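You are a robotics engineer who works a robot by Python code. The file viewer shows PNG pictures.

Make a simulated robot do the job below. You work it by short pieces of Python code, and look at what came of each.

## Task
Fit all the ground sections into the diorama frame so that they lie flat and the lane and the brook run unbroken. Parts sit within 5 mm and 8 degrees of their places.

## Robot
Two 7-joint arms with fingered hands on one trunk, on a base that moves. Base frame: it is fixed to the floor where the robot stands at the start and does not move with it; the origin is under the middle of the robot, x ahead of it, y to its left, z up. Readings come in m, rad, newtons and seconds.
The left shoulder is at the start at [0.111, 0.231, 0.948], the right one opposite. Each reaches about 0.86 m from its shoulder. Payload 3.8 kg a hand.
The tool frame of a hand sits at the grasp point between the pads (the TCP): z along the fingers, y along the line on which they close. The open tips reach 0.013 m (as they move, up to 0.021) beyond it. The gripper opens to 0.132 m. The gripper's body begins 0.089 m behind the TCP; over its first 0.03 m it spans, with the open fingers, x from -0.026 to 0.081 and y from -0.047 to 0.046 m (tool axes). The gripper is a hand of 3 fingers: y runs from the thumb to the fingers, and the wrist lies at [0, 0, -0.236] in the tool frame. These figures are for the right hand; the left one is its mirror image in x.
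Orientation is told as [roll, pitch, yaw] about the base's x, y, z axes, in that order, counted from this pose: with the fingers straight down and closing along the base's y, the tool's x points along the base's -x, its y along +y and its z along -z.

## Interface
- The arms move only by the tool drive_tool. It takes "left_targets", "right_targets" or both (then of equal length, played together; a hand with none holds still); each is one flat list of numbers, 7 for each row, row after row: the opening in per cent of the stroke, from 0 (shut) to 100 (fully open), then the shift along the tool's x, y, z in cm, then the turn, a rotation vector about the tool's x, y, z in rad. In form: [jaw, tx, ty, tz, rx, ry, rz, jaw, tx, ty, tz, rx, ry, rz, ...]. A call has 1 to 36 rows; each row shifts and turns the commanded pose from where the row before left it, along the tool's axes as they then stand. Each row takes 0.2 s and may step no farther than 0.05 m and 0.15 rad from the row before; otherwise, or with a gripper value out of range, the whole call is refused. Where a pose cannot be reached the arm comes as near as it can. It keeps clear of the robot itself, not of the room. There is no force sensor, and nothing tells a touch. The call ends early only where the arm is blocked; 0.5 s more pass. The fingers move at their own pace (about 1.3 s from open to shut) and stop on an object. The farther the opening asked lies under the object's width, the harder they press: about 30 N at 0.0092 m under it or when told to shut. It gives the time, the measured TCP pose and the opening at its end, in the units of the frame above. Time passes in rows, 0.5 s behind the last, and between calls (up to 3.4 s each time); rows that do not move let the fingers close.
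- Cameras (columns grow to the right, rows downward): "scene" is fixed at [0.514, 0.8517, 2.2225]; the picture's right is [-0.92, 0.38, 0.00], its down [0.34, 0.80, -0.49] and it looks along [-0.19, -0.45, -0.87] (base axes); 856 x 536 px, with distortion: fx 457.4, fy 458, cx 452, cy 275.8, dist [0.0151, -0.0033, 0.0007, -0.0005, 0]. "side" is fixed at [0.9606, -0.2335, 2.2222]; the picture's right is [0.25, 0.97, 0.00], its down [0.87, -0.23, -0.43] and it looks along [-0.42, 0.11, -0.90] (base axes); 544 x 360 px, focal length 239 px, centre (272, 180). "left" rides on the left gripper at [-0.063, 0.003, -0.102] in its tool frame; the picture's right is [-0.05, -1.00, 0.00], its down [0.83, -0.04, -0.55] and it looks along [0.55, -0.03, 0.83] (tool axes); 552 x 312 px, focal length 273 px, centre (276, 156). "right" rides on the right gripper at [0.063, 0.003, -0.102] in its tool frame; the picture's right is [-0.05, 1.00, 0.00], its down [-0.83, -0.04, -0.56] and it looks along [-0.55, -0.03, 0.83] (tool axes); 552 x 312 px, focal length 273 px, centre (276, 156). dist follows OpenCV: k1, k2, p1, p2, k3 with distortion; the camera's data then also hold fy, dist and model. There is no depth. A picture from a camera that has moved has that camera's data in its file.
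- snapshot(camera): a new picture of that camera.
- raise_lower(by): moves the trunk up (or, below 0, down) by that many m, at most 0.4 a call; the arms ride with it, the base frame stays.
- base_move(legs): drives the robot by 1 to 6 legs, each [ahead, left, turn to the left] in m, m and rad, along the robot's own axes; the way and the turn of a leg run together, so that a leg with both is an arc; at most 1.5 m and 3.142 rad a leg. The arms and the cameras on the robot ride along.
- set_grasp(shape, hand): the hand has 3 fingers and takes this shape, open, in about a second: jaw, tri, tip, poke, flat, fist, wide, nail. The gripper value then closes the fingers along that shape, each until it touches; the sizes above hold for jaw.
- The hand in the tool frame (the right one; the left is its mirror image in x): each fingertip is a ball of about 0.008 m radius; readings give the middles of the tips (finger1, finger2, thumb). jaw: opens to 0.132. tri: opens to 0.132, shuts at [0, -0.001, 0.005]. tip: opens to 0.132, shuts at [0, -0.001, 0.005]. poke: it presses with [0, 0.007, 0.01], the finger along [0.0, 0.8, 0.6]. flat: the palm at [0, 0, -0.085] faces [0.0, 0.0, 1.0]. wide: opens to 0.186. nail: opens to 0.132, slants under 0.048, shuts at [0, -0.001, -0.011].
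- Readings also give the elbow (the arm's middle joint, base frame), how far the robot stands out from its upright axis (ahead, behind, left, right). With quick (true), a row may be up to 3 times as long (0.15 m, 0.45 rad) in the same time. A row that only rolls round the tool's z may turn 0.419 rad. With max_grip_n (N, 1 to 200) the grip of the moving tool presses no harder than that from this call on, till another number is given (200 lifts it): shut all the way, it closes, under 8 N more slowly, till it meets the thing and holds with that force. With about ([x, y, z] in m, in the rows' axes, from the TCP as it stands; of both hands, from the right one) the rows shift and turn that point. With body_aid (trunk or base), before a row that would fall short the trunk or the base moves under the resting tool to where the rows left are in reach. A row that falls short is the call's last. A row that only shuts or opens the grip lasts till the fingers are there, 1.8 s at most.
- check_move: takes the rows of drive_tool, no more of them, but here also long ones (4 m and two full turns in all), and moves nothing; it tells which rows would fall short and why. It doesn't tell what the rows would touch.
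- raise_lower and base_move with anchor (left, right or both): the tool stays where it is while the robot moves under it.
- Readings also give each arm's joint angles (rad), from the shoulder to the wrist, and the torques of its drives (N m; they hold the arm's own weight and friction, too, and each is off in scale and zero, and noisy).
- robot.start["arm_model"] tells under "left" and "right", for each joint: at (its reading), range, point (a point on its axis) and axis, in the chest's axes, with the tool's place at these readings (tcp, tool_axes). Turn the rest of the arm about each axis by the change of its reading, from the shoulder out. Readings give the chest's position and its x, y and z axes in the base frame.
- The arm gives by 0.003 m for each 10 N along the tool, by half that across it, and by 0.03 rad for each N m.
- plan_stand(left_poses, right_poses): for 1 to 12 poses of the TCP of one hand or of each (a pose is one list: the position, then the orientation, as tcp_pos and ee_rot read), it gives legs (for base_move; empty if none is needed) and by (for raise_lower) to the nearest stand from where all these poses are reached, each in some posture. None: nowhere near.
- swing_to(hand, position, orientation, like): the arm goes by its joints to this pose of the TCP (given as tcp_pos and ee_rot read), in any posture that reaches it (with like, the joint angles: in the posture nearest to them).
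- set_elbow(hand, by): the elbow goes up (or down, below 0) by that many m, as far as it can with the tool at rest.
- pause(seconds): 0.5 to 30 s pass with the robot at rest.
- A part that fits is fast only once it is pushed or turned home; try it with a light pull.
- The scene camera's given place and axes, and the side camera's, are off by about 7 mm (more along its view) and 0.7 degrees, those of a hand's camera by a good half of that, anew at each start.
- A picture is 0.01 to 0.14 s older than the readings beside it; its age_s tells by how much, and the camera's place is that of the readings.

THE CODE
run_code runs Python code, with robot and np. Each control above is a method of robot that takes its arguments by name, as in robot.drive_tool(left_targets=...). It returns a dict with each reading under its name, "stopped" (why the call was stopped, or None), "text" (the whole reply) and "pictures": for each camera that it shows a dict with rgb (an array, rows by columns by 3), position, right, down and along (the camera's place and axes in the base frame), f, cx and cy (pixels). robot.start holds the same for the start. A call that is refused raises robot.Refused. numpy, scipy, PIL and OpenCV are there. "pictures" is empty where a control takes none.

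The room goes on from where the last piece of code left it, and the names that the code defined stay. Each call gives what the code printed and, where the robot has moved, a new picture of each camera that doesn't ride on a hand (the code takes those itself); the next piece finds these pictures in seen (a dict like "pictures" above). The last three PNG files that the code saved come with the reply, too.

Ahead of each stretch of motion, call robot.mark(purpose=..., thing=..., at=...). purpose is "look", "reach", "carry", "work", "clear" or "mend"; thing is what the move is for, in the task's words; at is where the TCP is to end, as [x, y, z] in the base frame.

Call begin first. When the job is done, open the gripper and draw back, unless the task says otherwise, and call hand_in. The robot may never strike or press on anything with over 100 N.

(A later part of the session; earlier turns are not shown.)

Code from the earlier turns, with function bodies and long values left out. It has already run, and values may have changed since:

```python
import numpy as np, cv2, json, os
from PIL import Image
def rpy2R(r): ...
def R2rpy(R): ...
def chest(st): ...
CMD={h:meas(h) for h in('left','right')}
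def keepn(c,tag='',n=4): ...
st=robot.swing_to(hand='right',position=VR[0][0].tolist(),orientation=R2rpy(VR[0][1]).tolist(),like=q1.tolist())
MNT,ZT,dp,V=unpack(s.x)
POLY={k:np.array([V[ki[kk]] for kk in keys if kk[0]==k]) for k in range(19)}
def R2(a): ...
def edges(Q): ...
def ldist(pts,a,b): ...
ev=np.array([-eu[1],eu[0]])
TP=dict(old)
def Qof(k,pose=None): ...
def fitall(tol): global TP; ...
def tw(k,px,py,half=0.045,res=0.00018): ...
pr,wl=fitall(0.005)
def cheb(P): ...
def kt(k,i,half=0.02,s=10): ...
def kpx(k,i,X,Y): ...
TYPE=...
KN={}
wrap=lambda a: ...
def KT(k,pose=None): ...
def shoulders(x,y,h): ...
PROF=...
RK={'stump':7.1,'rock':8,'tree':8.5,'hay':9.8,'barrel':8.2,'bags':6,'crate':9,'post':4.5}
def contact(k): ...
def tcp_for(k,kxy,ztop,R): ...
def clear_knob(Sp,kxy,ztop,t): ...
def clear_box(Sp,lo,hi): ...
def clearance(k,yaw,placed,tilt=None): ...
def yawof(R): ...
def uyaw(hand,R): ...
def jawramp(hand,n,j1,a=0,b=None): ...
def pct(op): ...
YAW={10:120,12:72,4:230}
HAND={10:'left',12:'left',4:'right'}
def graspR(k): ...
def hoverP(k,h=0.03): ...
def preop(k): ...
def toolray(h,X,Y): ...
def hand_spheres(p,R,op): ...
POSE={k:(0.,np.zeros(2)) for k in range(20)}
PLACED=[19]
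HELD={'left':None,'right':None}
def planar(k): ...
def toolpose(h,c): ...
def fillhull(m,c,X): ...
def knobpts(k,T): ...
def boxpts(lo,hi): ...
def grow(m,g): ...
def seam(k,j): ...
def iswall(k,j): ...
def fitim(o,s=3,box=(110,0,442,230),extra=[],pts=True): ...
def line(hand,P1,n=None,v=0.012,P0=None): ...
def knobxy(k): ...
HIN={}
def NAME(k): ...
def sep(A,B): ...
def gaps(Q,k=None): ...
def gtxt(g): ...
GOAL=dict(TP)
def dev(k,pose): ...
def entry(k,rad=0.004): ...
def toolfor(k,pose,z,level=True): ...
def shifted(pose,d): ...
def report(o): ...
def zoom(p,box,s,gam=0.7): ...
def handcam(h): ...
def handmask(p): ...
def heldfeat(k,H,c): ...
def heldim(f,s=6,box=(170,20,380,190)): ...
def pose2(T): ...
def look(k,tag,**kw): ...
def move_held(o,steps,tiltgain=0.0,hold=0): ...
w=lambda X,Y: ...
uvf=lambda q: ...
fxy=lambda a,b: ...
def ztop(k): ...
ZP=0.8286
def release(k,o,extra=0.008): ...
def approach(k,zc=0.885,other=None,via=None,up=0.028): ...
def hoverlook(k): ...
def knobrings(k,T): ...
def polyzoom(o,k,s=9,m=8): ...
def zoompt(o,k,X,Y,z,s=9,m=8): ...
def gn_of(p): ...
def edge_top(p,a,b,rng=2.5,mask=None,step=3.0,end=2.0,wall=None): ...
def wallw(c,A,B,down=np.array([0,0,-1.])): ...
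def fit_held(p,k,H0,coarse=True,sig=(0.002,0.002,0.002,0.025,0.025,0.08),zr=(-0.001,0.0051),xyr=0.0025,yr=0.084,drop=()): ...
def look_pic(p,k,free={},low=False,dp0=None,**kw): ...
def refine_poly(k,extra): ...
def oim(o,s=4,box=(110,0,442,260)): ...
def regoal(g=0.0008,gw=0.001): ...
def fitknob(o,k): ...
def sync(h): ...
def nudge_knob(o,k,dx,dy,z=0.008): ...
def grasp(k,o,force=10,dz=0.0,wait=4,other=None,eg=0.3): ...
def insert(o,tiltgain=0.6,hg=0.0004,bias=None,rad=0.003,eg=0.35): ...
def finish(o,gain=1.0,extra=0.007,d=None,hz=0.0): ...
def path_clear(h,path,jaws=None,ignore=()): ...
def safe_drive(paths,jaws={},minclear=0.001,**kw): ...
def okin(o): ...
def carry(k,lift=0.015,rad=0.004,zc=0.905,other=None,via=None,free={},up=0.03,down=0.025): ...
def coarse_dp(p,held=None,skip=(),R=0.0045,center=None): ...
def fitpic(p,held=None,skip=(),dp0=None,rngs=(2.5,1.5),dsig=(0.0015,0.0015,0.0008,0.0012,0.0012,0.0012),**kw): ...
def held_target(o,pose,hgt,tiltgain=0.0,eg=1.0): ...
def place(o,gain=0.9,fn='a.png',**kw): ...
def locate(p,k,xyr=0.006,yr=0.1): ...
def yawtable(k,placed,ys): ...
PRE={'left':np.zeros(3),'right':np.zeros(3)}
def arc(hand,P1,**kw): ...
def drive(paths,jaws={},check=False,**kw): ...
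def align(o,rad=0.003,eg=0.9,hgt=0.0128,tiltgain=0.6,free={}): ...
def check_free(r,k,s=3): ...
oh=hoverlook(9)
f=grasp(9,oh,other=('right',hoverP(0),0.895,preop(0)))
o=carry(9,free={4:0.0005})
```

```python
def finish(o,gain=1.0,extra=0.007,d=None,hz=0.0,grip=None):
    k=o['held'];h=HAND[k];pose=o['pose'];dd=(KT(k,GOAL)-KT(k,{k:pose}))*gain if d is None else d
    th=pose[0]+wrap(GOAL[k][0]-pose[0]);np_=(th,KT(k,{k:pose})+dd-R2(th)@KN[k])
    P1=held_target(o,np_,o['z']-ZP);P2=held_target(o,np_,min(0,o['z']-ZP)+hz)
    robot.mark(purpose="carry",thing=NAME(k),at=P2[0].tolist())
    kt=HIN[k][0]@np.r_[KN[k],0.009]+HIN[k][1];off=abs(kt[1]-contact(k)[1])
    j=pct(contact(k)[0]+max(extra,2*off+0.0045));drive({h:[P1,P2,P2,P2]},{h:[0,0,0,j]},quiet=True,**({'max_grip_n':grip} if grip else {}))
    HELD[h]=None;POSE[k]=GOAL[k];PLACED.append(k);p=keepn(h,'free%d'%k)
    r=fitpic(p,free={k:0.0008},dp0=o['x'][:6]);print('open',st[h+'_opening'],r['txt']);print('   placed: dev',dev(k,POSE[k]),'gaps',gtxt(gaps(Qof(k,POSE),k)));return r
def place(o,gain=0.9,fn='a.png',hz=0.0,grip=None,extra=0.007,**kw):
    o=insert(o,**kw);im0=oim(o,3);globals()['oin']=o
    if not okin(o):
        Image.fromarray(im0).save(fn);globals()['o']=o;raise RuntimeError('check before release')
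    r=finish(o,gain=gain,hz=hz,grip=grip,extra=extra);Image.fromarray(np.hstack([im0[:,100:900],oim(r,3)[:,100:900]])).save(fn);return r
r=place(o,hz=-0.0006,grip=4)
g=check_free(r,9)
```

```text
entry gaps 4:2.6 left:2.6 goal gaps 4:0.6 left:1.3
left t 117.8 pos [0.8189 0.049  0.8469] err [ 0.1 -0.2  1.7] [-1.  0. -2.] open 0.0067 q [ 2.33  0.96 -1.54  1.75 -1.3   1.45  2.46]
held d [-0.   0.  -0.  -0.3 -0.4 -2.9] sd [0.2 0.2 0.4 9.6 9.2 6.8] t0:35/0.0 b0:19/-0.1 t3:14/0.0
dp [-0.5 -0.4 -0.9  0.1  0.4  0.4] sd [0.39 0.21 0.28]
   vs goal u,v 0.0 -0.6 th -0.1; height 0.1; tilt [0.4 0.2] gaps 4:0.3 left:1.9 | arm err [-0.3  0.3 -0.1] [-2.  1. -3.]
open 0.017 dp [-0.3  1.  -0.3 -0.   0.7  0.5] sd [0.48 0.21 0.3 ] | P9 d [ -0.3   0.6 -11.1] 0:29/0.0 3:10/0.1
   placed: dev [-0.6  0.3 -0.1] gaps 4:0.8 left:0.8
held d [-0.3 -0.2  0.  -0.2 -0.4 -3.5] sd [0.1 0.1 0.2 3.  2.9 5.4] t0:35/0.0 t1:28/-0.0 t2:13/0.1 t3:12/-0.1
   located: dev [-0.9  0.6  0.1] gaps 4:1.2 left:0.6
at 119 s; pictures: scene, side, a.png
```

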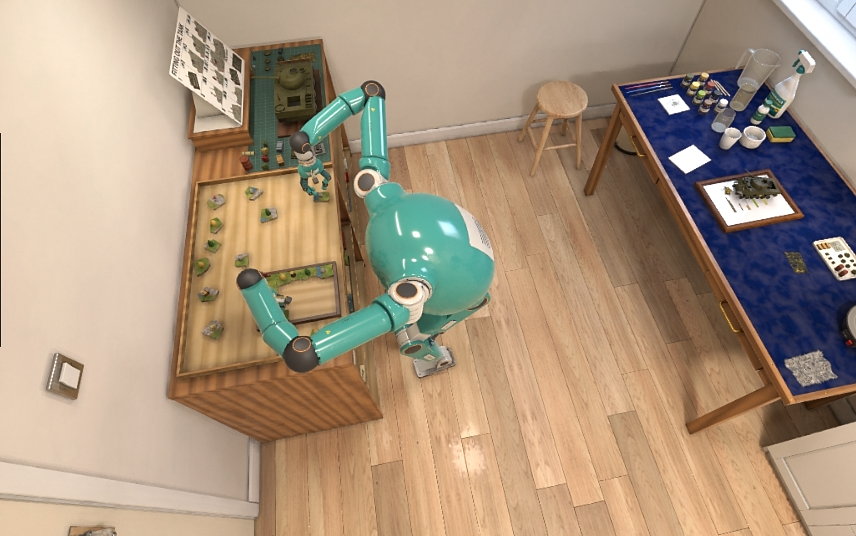

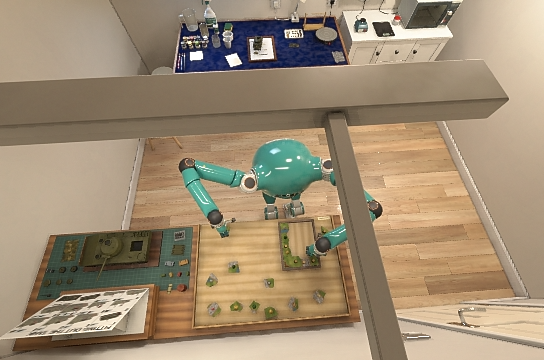

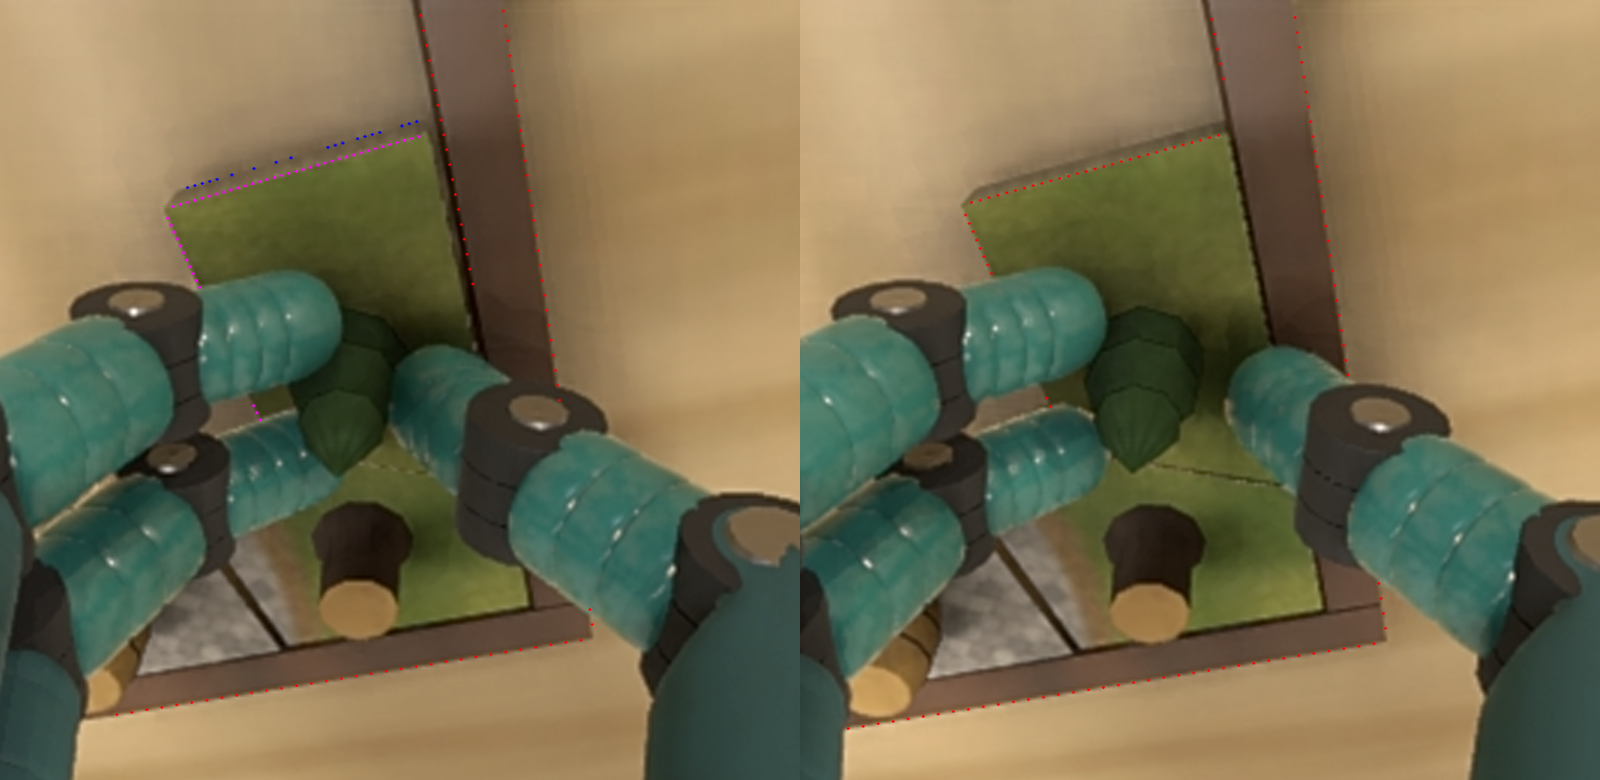

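```python
oh=hoverlook(0)
Image.fromarray(fitim(oh,4,(110,0,442,200),knobrings(0,oh['Ts'][0]))).save('a.png')
Image.fromarray(polyzoom(oh,0)).save('b.png')
print(POLY[0].round(4))
```

```text
dp [ 0.7 -0.9 -0.2 -0.1 -0.  -0. ] sd [0.43 0.44 0.39] | P0 d [-0.1  0.1  2.5] 0:5/-0.2 1:22/0.1 2:25/-0.1 3:37/0.1
P0 vertex change mm [0.1 0.1 0.1 0.3] | close res 0:6/-0.1 1:27/0.0 2:31/-0.0 3:45/0.0
   arm err [ 2.  -0.  -1.4]
[[ 0.5985 -0.3996]
 [ 0.5847 -0.4385]
 [ 0.5324 -0.4211]
 [ 0.545  -0.3797]]
at 119 s; pictures: a.png, b.png
```

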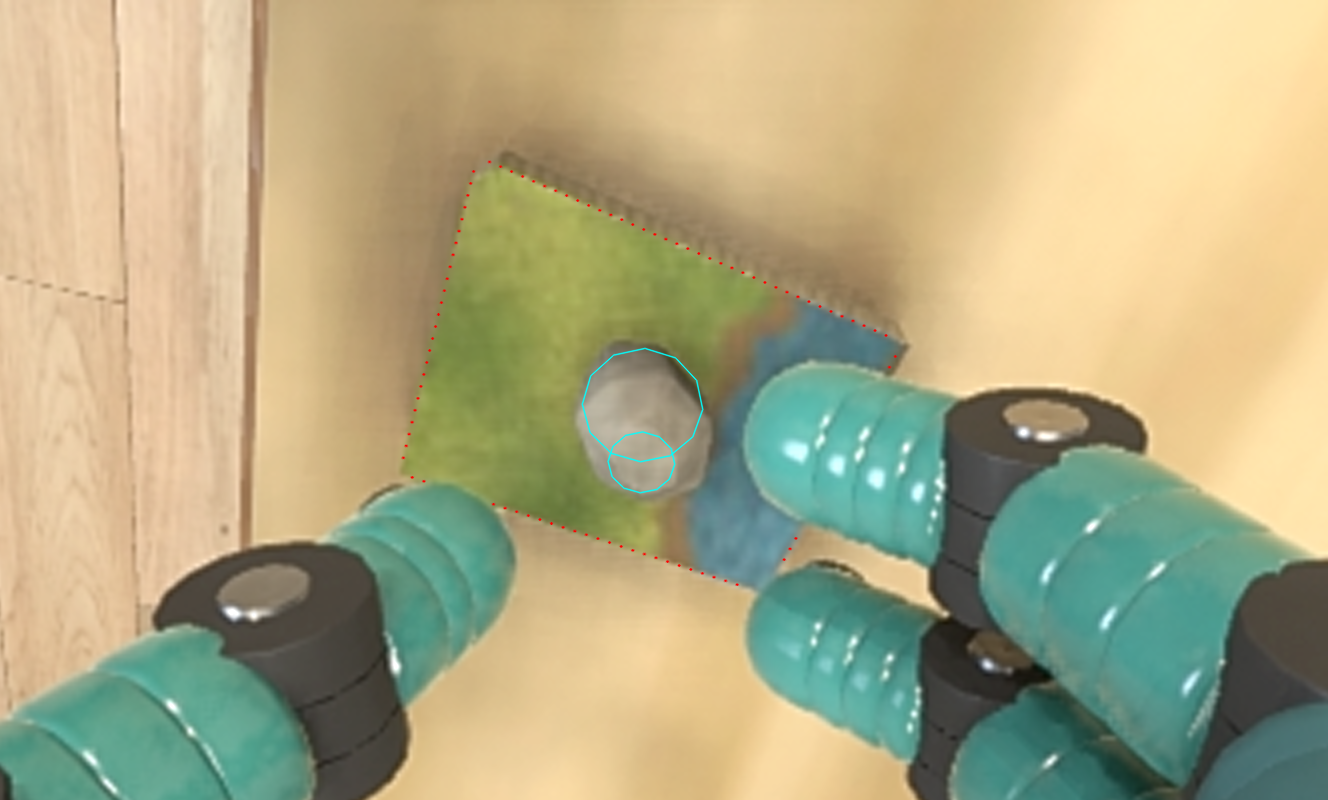

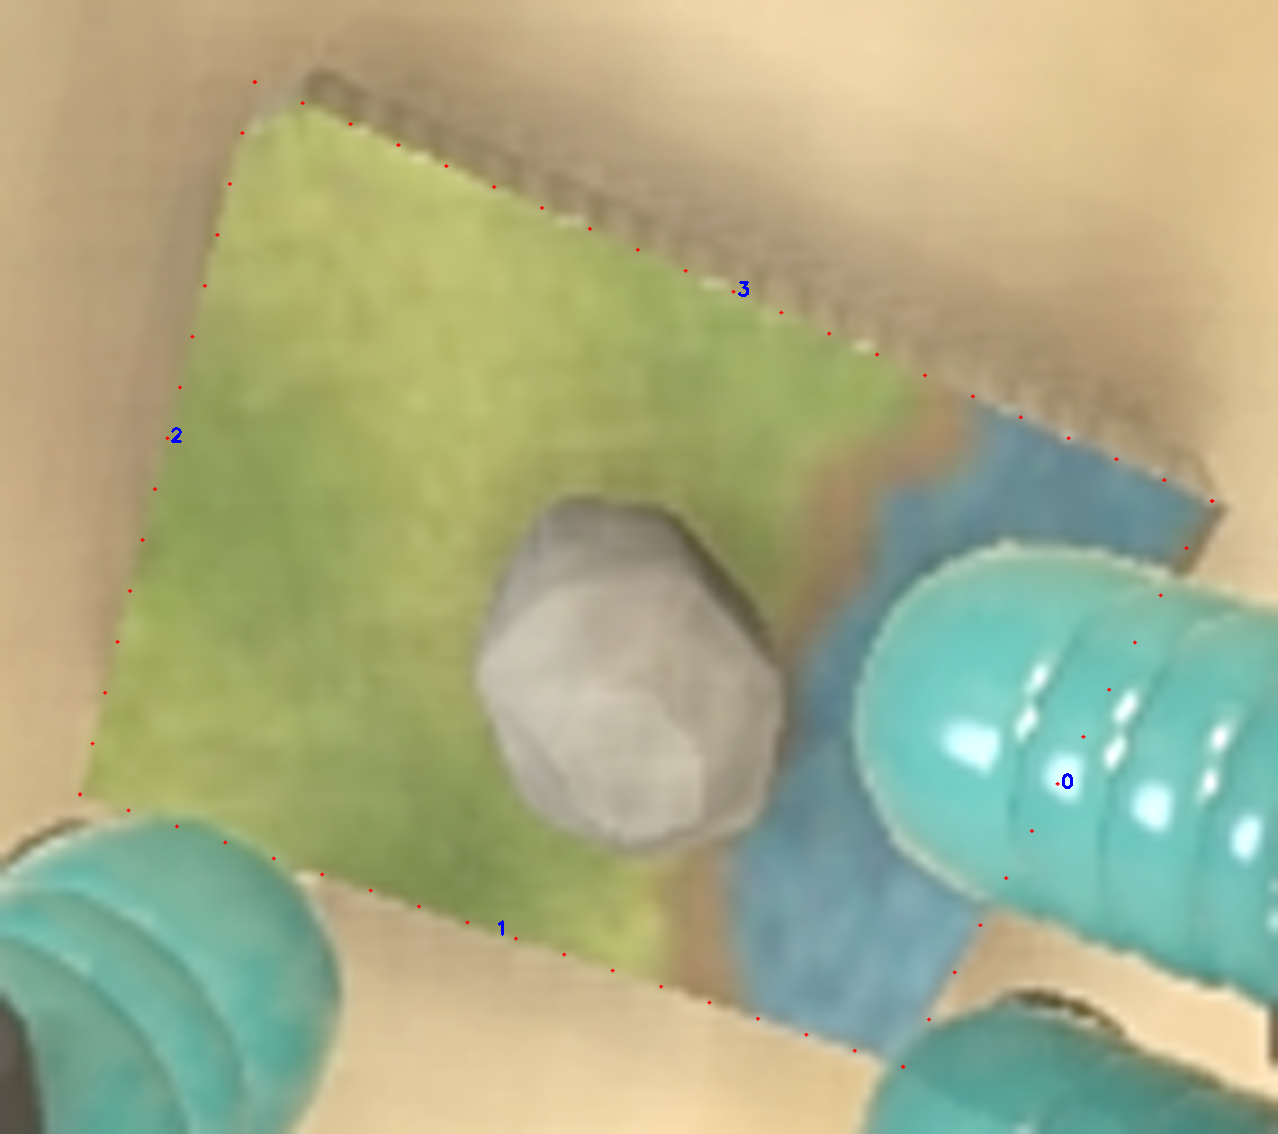

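```python
P=POLY[0];v0=zoompt(oh,0,1226,507,ZT);v3a=zoompt(oh,0,242,135,ZT);v3b=zoompt(oh,0,303,102,ZT)
print((v0-P[0])*1000,(v3a-P[3])*1000,(v3b-P[3])*1000)
POLY[0]=np.array([v0,P[1],P[2],v3a,v3b])
pr=[(0,4,2,0) if x==(0,3,2,0) else x for x in pr]
for x in pr:
    if x[0]==0: k_,j,m,i=x;a,b=edges(Qof(k_,TP))[j];print(x,(ldist(np.array(edges(Qof(m,TP))[i]),a,b)*1000).round(1))
nudge_knob(oh,0,0.5,0,0.008)
PRE['left']=CMD['left'][1][:,1]*0.0008
Pw=(np.array([0.76,0.26,0.92]),rpy2R([0,0,np.radians(3)]))
f=grasp(0,oh,other=('left',Pw,0.92,preop(11)),eg=0.7)
Image.fromarray(heldim(f,4,(150,0,400,200))).save('a.png')
```

```text
[ 0.88355664 -0.33628571] [-0.76888603 -2.65598412] [ 2.48120084 -0.87276958]
(0, 0, 15, 1) [0.  1.4]
(0, 2, 9, 0) [0.9 0.7]
(0, 4, 2, 0) [0.9 0.8]
   clearance left 14.7 (4, 0) rows 23
   clearance right 325.9 ('ruin', 1) rows 23
left t 124.4 pos [0.7589 0.2615 0.9198] err [-1.1  1.5 -0.2] [ 4.  0. -2.] open 0.0198 q [ 2.14  1.62 -1.17  2.08 -1.2   1.73 -0.44]
right t 124.4 pos [ 0.5616 -0.4107  0.835 ] err [-0.3 -0.8 -1.2] [-2. -0. -1.] open 0.0073 q [ 1.7   2.4  -1.21  2.45 -1.21  1.29 -2.83]
tips [[0.0122, 0.011, 0.0051], [-0.0116, 0.0091, 0.0049], [-0.0001, -0.0121, 0.0044]]
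held d [ -1.   -4.   -0.6   9.1 -13.7 -22. ] sd [ 0.2  0.3  0.6 17.2 13.8  6.7] t1:9/-0.1 t2:33/-0.0 t4:44/-0.0 b4:9/0.0
tool-target mm [-2.1 -2.3  1.4] arm err [-0.8 -2.3  0.7] knob in tool [ 1.   0.5 15.6] expected open 0.0099
at 124 s; pictures: scene, side, a.png
```

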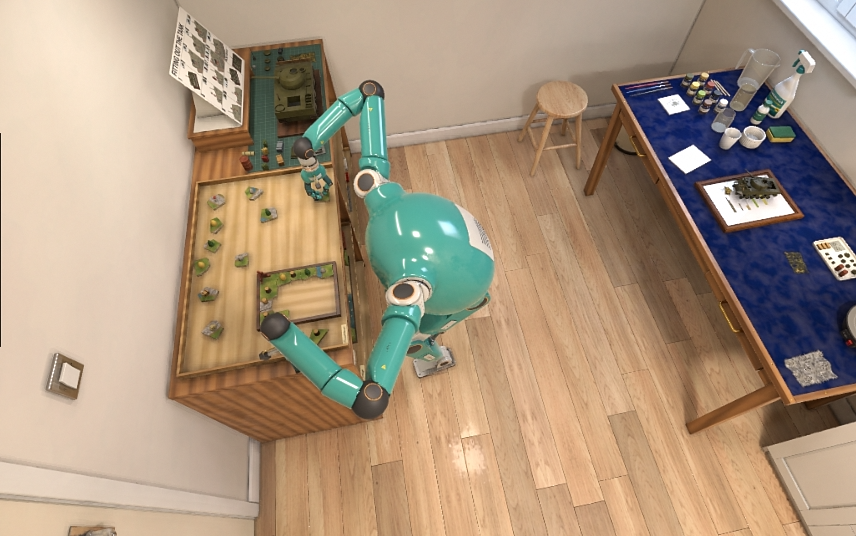

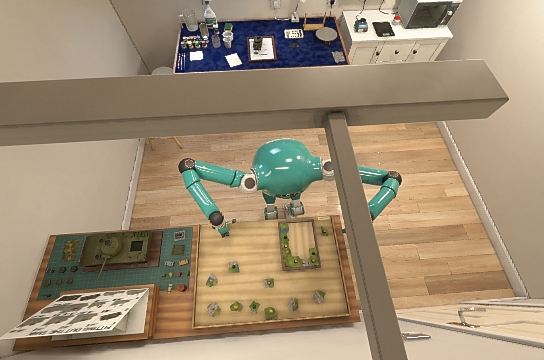

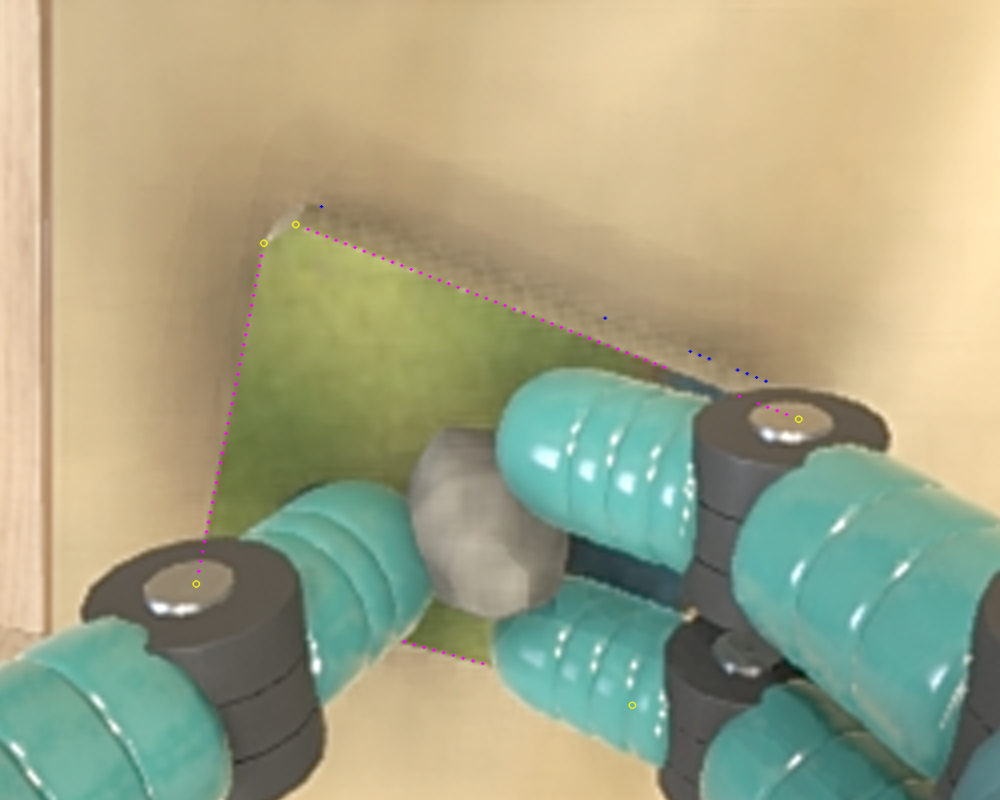

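```python
o=carry(0,free={9:0.0006})
Image.fromarray(oim(o,3)).save('a.png')
```

```text
goal dev [-0.7 -0.4 -0.1] gaps 9:0.5 left:1.5 | entry [-3.3 -2.3] 9:3.9 left:3.8
   clearance right 16.3 (7, 19) rows 27
right t 130.2 pos [0.755  0.0558 0.8594] err [ 1.8 -0.2  0.2] [1. 2. 1.] open 0.0071 q [ 2.27  0.57 -1.28  1.64 -1.39  1.63  1.3 ]
held d [  0.1  -0.1  -0.   -3.6   6.7 -14.5] sd [ 0.2  0.3  0.9 20.4 18.4  7.5] t1:9/-0.0 t2:32/-0.0 t4:47/0.0 b4:48/-0.2
dp [-0.4  1.2 -0.6  0.4 -0.1 -0.1] sd [0.28 0.37 0.26] | P9 d [ 0.2 -0.4 -4.4] 0:25/0.0 3:36/-0.0
   vs goal u,v -3.9 -1.6 th 0.8; height 14.6; tilt [-0.3 -0.4] gaps 9:4.7 left:3.1 | arm err [-0.6  1.  -0.4] [-1. -0. -1.]
at 130 s; pictures: scene, side, a.png
```

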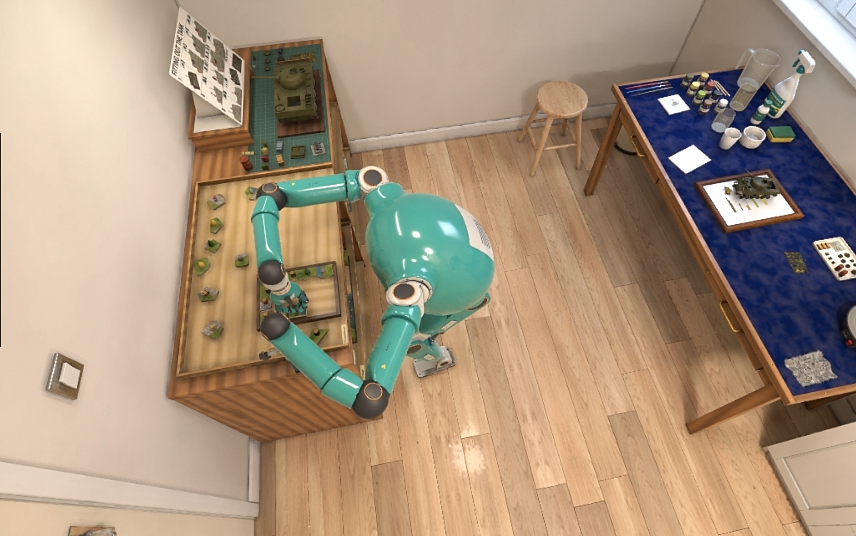

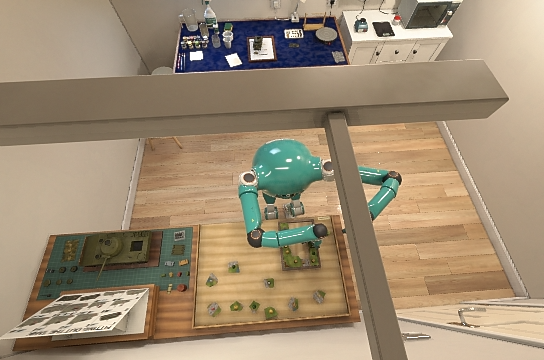

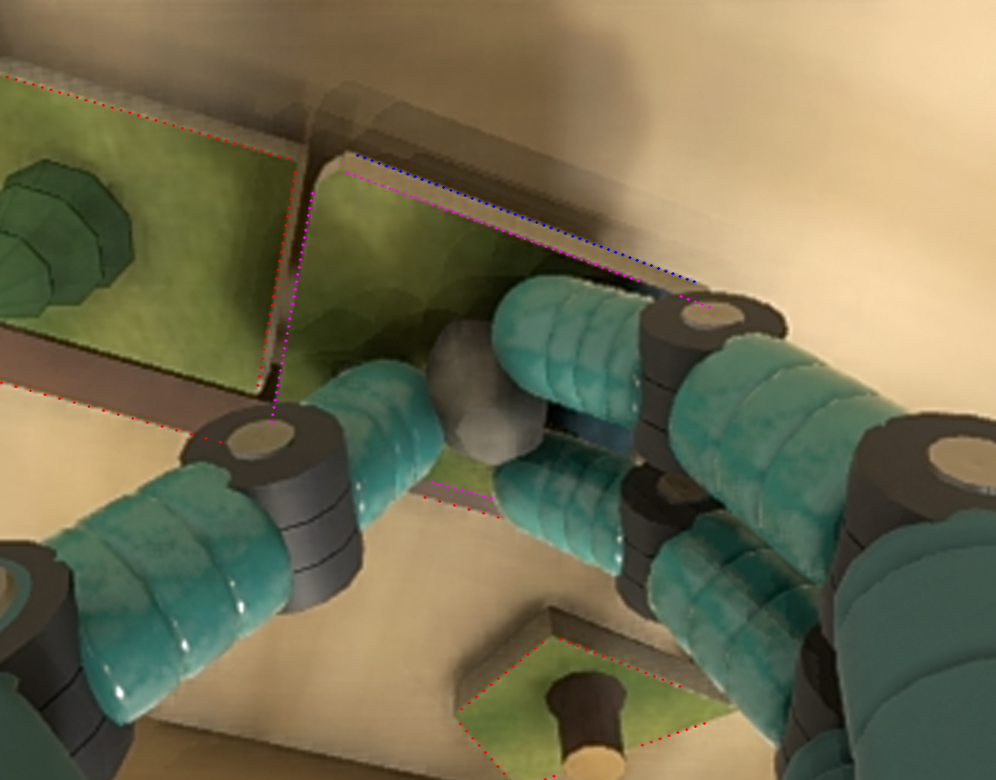

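```python
r=place(o,bias=ev*0.0007,hz=-0.0003,grip=4)
g=check_free(r,0)
print(dev(9,POSE[9]))
```

```text
entry gaps 9:3.1 left:3.1 goal gaps 9:0.6 left:0.7
right t 131.7 pos [0.757  0.0579 0.8452] err [-0.3  0.6  0.8] [-4.  1. -1.] open 0.0071 q [ 2.25  0.55 -1.3   1.63 -1.41  1.62  1.31]
held d [-0.  -0.  -0.  -0.1  0.2  0.6] sd [0.2 0.5 0.4 9.9 9.6 7.5] t4:45/0.0 b4:48/-0.0
dp [-0.7  1.2  0.2  0.6  0.3 -0.4] sd [0.24 0.27 0.21]
   vs goal u,v -1.7 -0.1 th -0.0; height -0.3; tilt [-0.1  0. ] gaps 9:2.3 left:0.8 | arm err [-1.8  1.6 -0.6] [-4.  1. -1.]
open 0.0173 dp [ 0.4  1.5 -0.6  0.4 -0.  -0.3] sd [0.28 0.28 0.22] | P0 d [ -0.2  -0.6 -12.4] 4:33/-0.0
   placed: dev [-0.5 -0.2 -0.9] gaps 9:0.3 left:0.9
held d [-0.2  0.3  0.   0.5 -0.6  4.8] sd [0.1 0.1 0.2 3.  2.9 7.3] t0:3/0.2 t1:19/-0.4 t2:27/0.2 t4:40/-0.1
   located: dev [-0.8 -0.1 -1.2] gaps 9:0.6 left:0.7
[-0.6  0.3 -0.2]
at 133 s; pictures: scene, side, a.png
```

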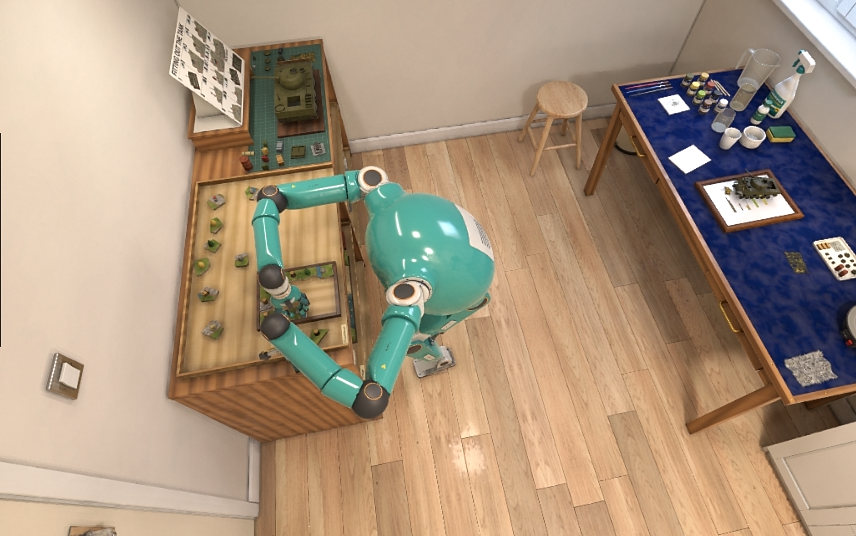

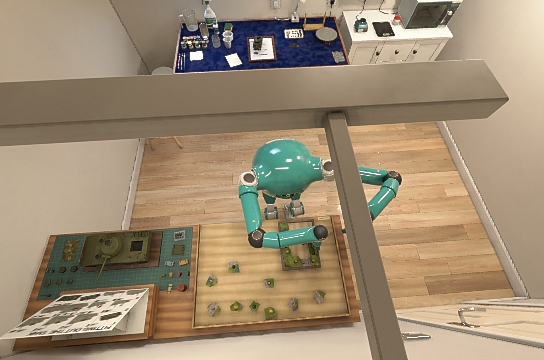

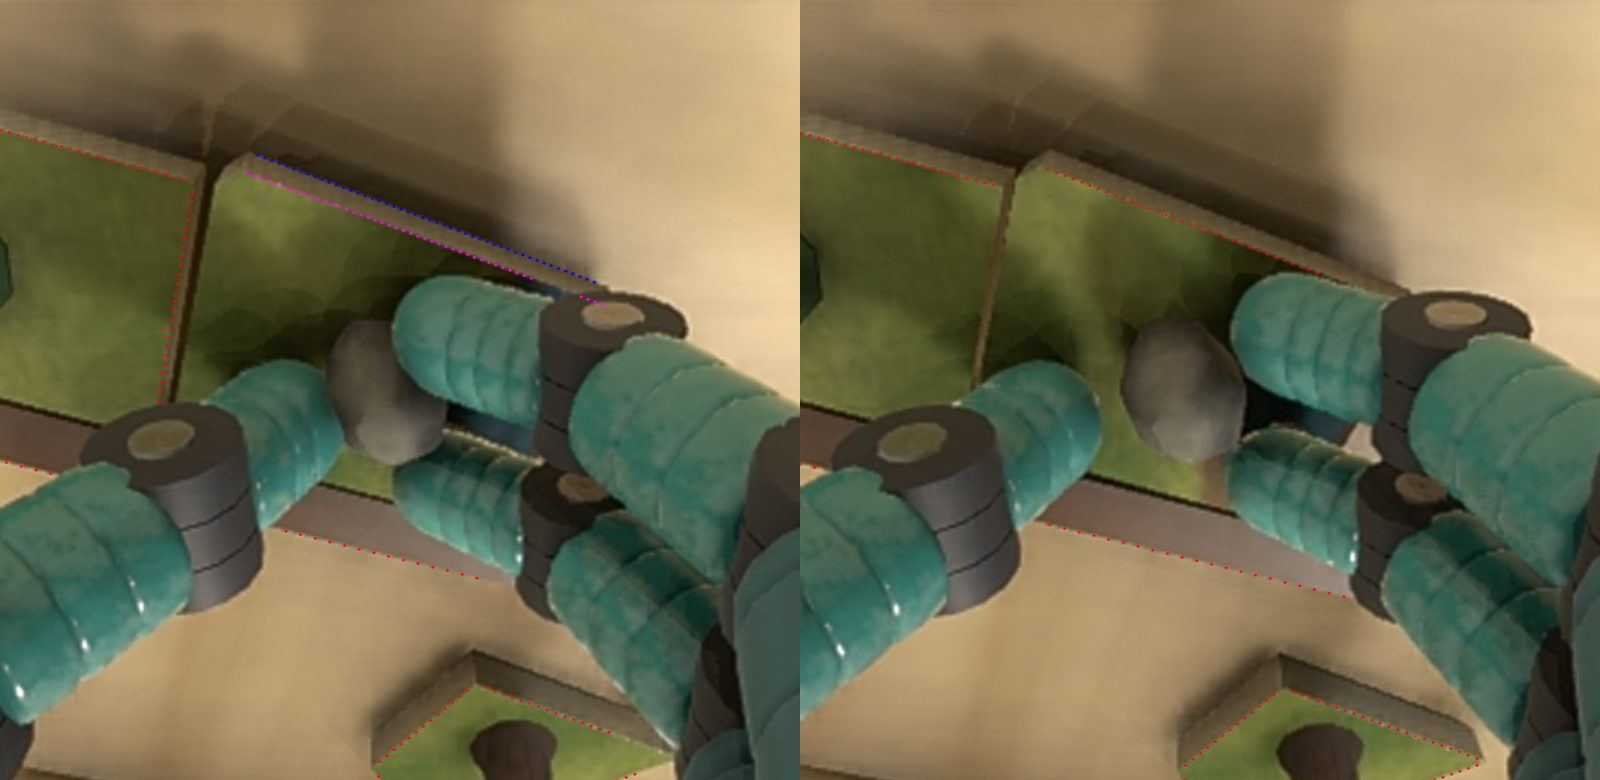

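```python
YAW[18]=81;HAND[18]='right'
yawtable(18,PLACED,[60,70,81,90,261])
print(RK,PROF['post'])
PRE['right']=CMD['right'][1][:,1]*0.0005
Pw=(np.array([0.912,-0.43,0.905]),graspR(18))
n,s=arc('right',Pw,zc=0.915,up=0.028,down=0.0)
robot.mark(purpose="reach",thing=NAME(18),at=hoverP(18)[0].tolist())
safe_drive({'right':s(n)},{'right':jawramp('right',n,preop(18),4,n-1)})
print({k:v for k,v in st.items() if 'base' in k or 'stand' in k or 'elbow' in k})
```

```text
18 turn 59 60:36/17 70:35/17 81:34/14 90:35/11 261:37/5
{'stump': 7.1, 'rock': 8, 'tree': 8.5, 'hay': 9.8, 'barrel': 8, 'bags': 6, 'crate': 9, 'post': 4.5} ([0, 18], [8, 8])
   clearance right 13.9 ('ruin', 7) rows 16
right t 136.9 pos [ 0.9098 -0.431   0.9043] err [-2.2 -1.  -0.7] [5. 0. 6.] open 0.0194 q [ 2.13  1.24 -1.26  0.94 -1.5   1.79  0.27]
{'left_elbow': [0.5947, 0.5043, 1.1009], 'right_elbow': [0.6158, -0.4371, 1.0715], 'stands out': [0.704, 0.289, 0.575, 0.493]}
at 137 s; pictures: scene, side
```

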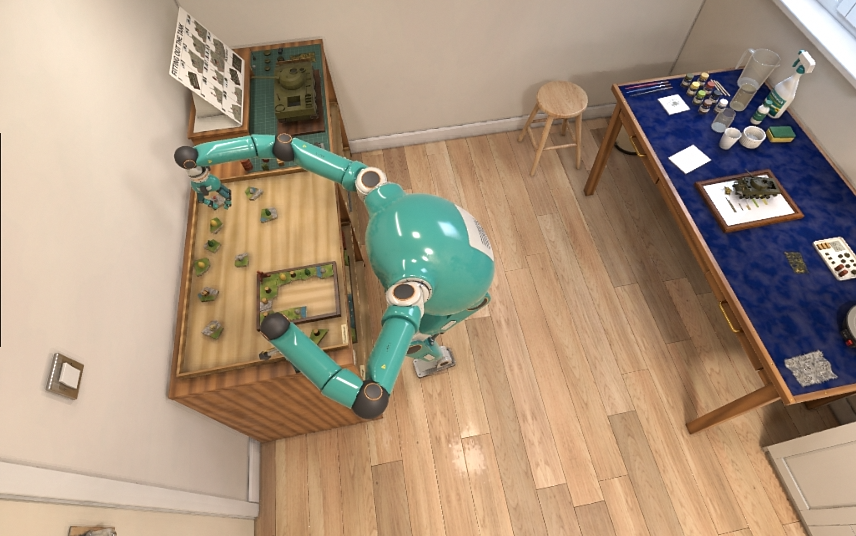

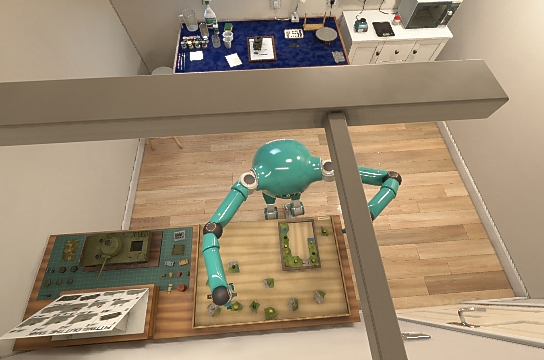

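```python
pb=keepn('right','preturn');ob_=fitpic(pb);print(ob_['txt'])
print([k for k in st.keys()])
robot.mark(purpose="reach",thing=NAME(18),at=hoverP(18)[0].tolist())
st=robot.base_move(legs=[[0,0,0.30]],anchor='right')
print(st['text'])
```

```text
dp [-1.4  0.4  0.4  0.4  0.  -0. ] sd [0.3  0.26 0.24]
['stopped', 'text', 'time_s', 'left_tcp_pos', 'left_ee_rot', 'left_opening', 'left_shape', 'left_fingertips', 'left_joint angles', 'left_joint torques', 'left_elbow', 'right_tcp_pos', 'right_ee_rot', 'right_opening', 'right_shape', 'right_fingertips', 'right_joint angles', 'right_joint torques', 'right_elbow', "right joints allow a turn about the tool's z of", 'trunk travel left (down, up)', 'robot x, y, heading', 'stands out', 'chest position', 'chest axes', 'pictures']
time_s: 140.2
left_tcp_pos: [0.669, 0.3859, 0.9206]
left_ee_rot: [0.002, 0.001, 0.35]
left_opening: 0.0198
left_shape: jaw
left_fingertips: [[-0.0126, 0.0177, 0.0049], [0.0122, 0.0184, 0.006], [-0.0008, -0.0206, 0.004]]
left_joint angles: [2.18, 1.627, -1.203, 2.077, -1.19, 1.73, -0.442]
left_joint torques: [8.9, 0.57, 4.93, -2.02, -0.05, 0.04, 0.02]
left_elbow: [0.4406, 0.5691, 1.1032]
right_tcp_pos: [0.9081, -0.4323, 0.9057]
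right_ee_rot: [-0.004, 0.003, 1.413]
right_opening: 0.0194
right_shape: jaw
right_fingertips: [[0.0123, 0.0181, 0.0066], [-0.0117, 0.0184, 0.0057], [-0.0006, -0.0194, 0.0045]]
right_joint angles: [1.963, 1.803, -1.258, 1.272, -1.374, 1.735, 0.335]
right_joint torques: [7.78, 4.93, 7.03, -1.43, 0.12, -0.1, -0.11]
right_elbow: [0.6138, -0.4512, 1.0882]
trunk travel left (down, up): [-0.303, 0.179]
robot x, y, heading: [0.305, 0.0227, 0.214]
stands out: [0.556, 0.289, 0.575, 0.656]
chest position: [0.3577, 0.0324, 1.0042]
chest axes: [[0.8253, 0.1811, -0.5349], [-0.2144, 0.9768, 0.0], [0.5225, 0.1147, 0.8449]]
at 140 s; pictures: scene, side
```

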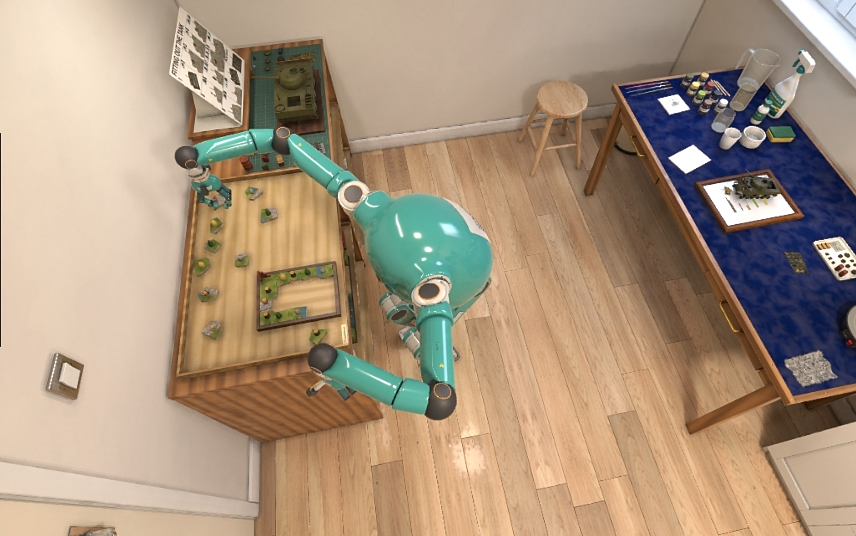

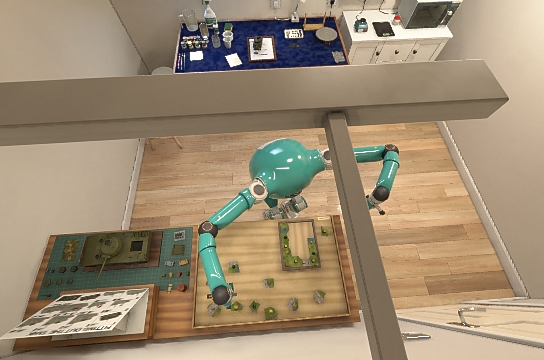

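```python
for h in('left','right'):CMD[h]=sync(h)
C=chest(st)
pa=keepn('right','postturn');oa=fitpic(pa,dsig=(0.003,0.003,0.001,0.002,0.002,0.006));print(oa['txt'],'arm err',((oa['tool'][0]-CMD['right'][0])*1000).round(1))
print(CMD['right'][0],R2rpy(CMD['right'][1]),CMD['left'][0],R2rpy(CMD['left'][1]))
Image.fromarray(np.vstack([fitim(ob_,2,(0,0,552,312)),fitim(oa,2,(0,0,552,312))])).save('a.png')
```

```text
left true cmd - my cmd [-90.89 124.38   0.34] [  4.1   1.3 299. ] fit 0.0003
right true cmd - my cmd [-2.82 -2.84 -0.15] [-3.4 -2.2 -1.2] fit 0.0003
dp [ 1.2  0.3 -0.2 -1.1 -0.9  1.3] sd [0.43 0.31 0.29] arm err [-0.7  0.9 -0.8]
[ 0.9091777  -0.43283986  0.90484706] [-0.00272655  0.00303138  1.41251944] [0.66910947 0.38437555 0.92034163] [0.00425849 0.00049834 0.35137235]
at 140 s; pictures: scene, side, a.png
```

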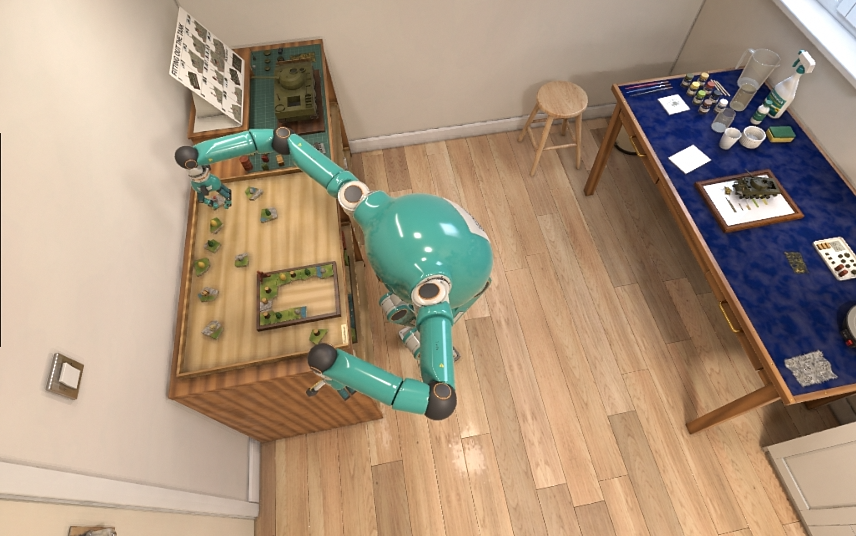

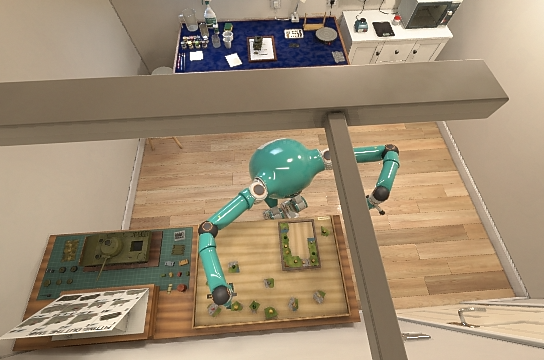

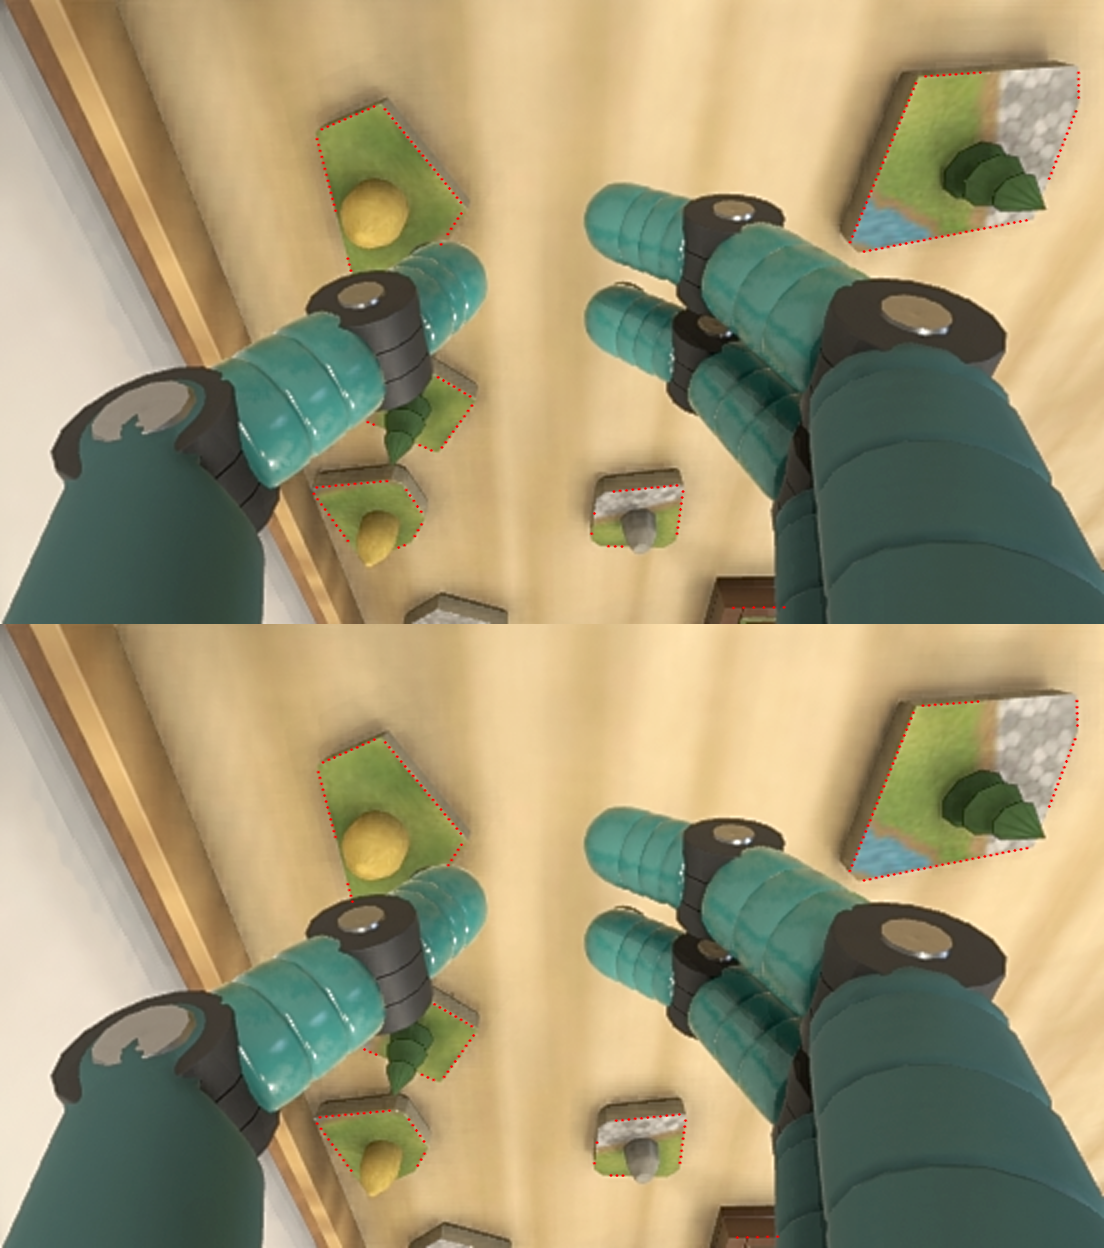

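```python
oh=approach(18,zc=0.885)
Image.fromarray(fitim(oh,4,(110,0,442,200),knobrings(18,oh['Ts'][18]))).save('a.png')
Image.fromarray(polyzoom(oh,18)).save('b.png')
```

```text
clearance right 50.8 ('tray', 5) rows 6
right t 141.8 pos [ 0.9455 -0.5381  0.8647] err [-1.1 -0.1 -0.8] [ 1. -0. -2.] open 0.0194 q [ 1.9   1.57 -1.28  0.57 -1.46  1.7  -0.17]
dp [ 0.2  0.6 -0.1 -0.5 -0.5  0.3] sd [0.28 0.27 0.24] | P18 d [ 0.  -0.1  1.7] 0:12/0.1 1:8/-0.0 2:11/0.1 3:11/0.1 4:20/0.1 5:11/0.2
P18 vertex change mm [0.1 0.1 0.1 0.1 0.1 0.1] | close res 0:14/0.0 1:10/0.0 2:13/0.0 3:12/0.0 4:24/0.0 5:15/0.0
   arm err [-2.2  0.2 -1. ]
at 142 s; pictures: scene, side, a.png, b.png
```

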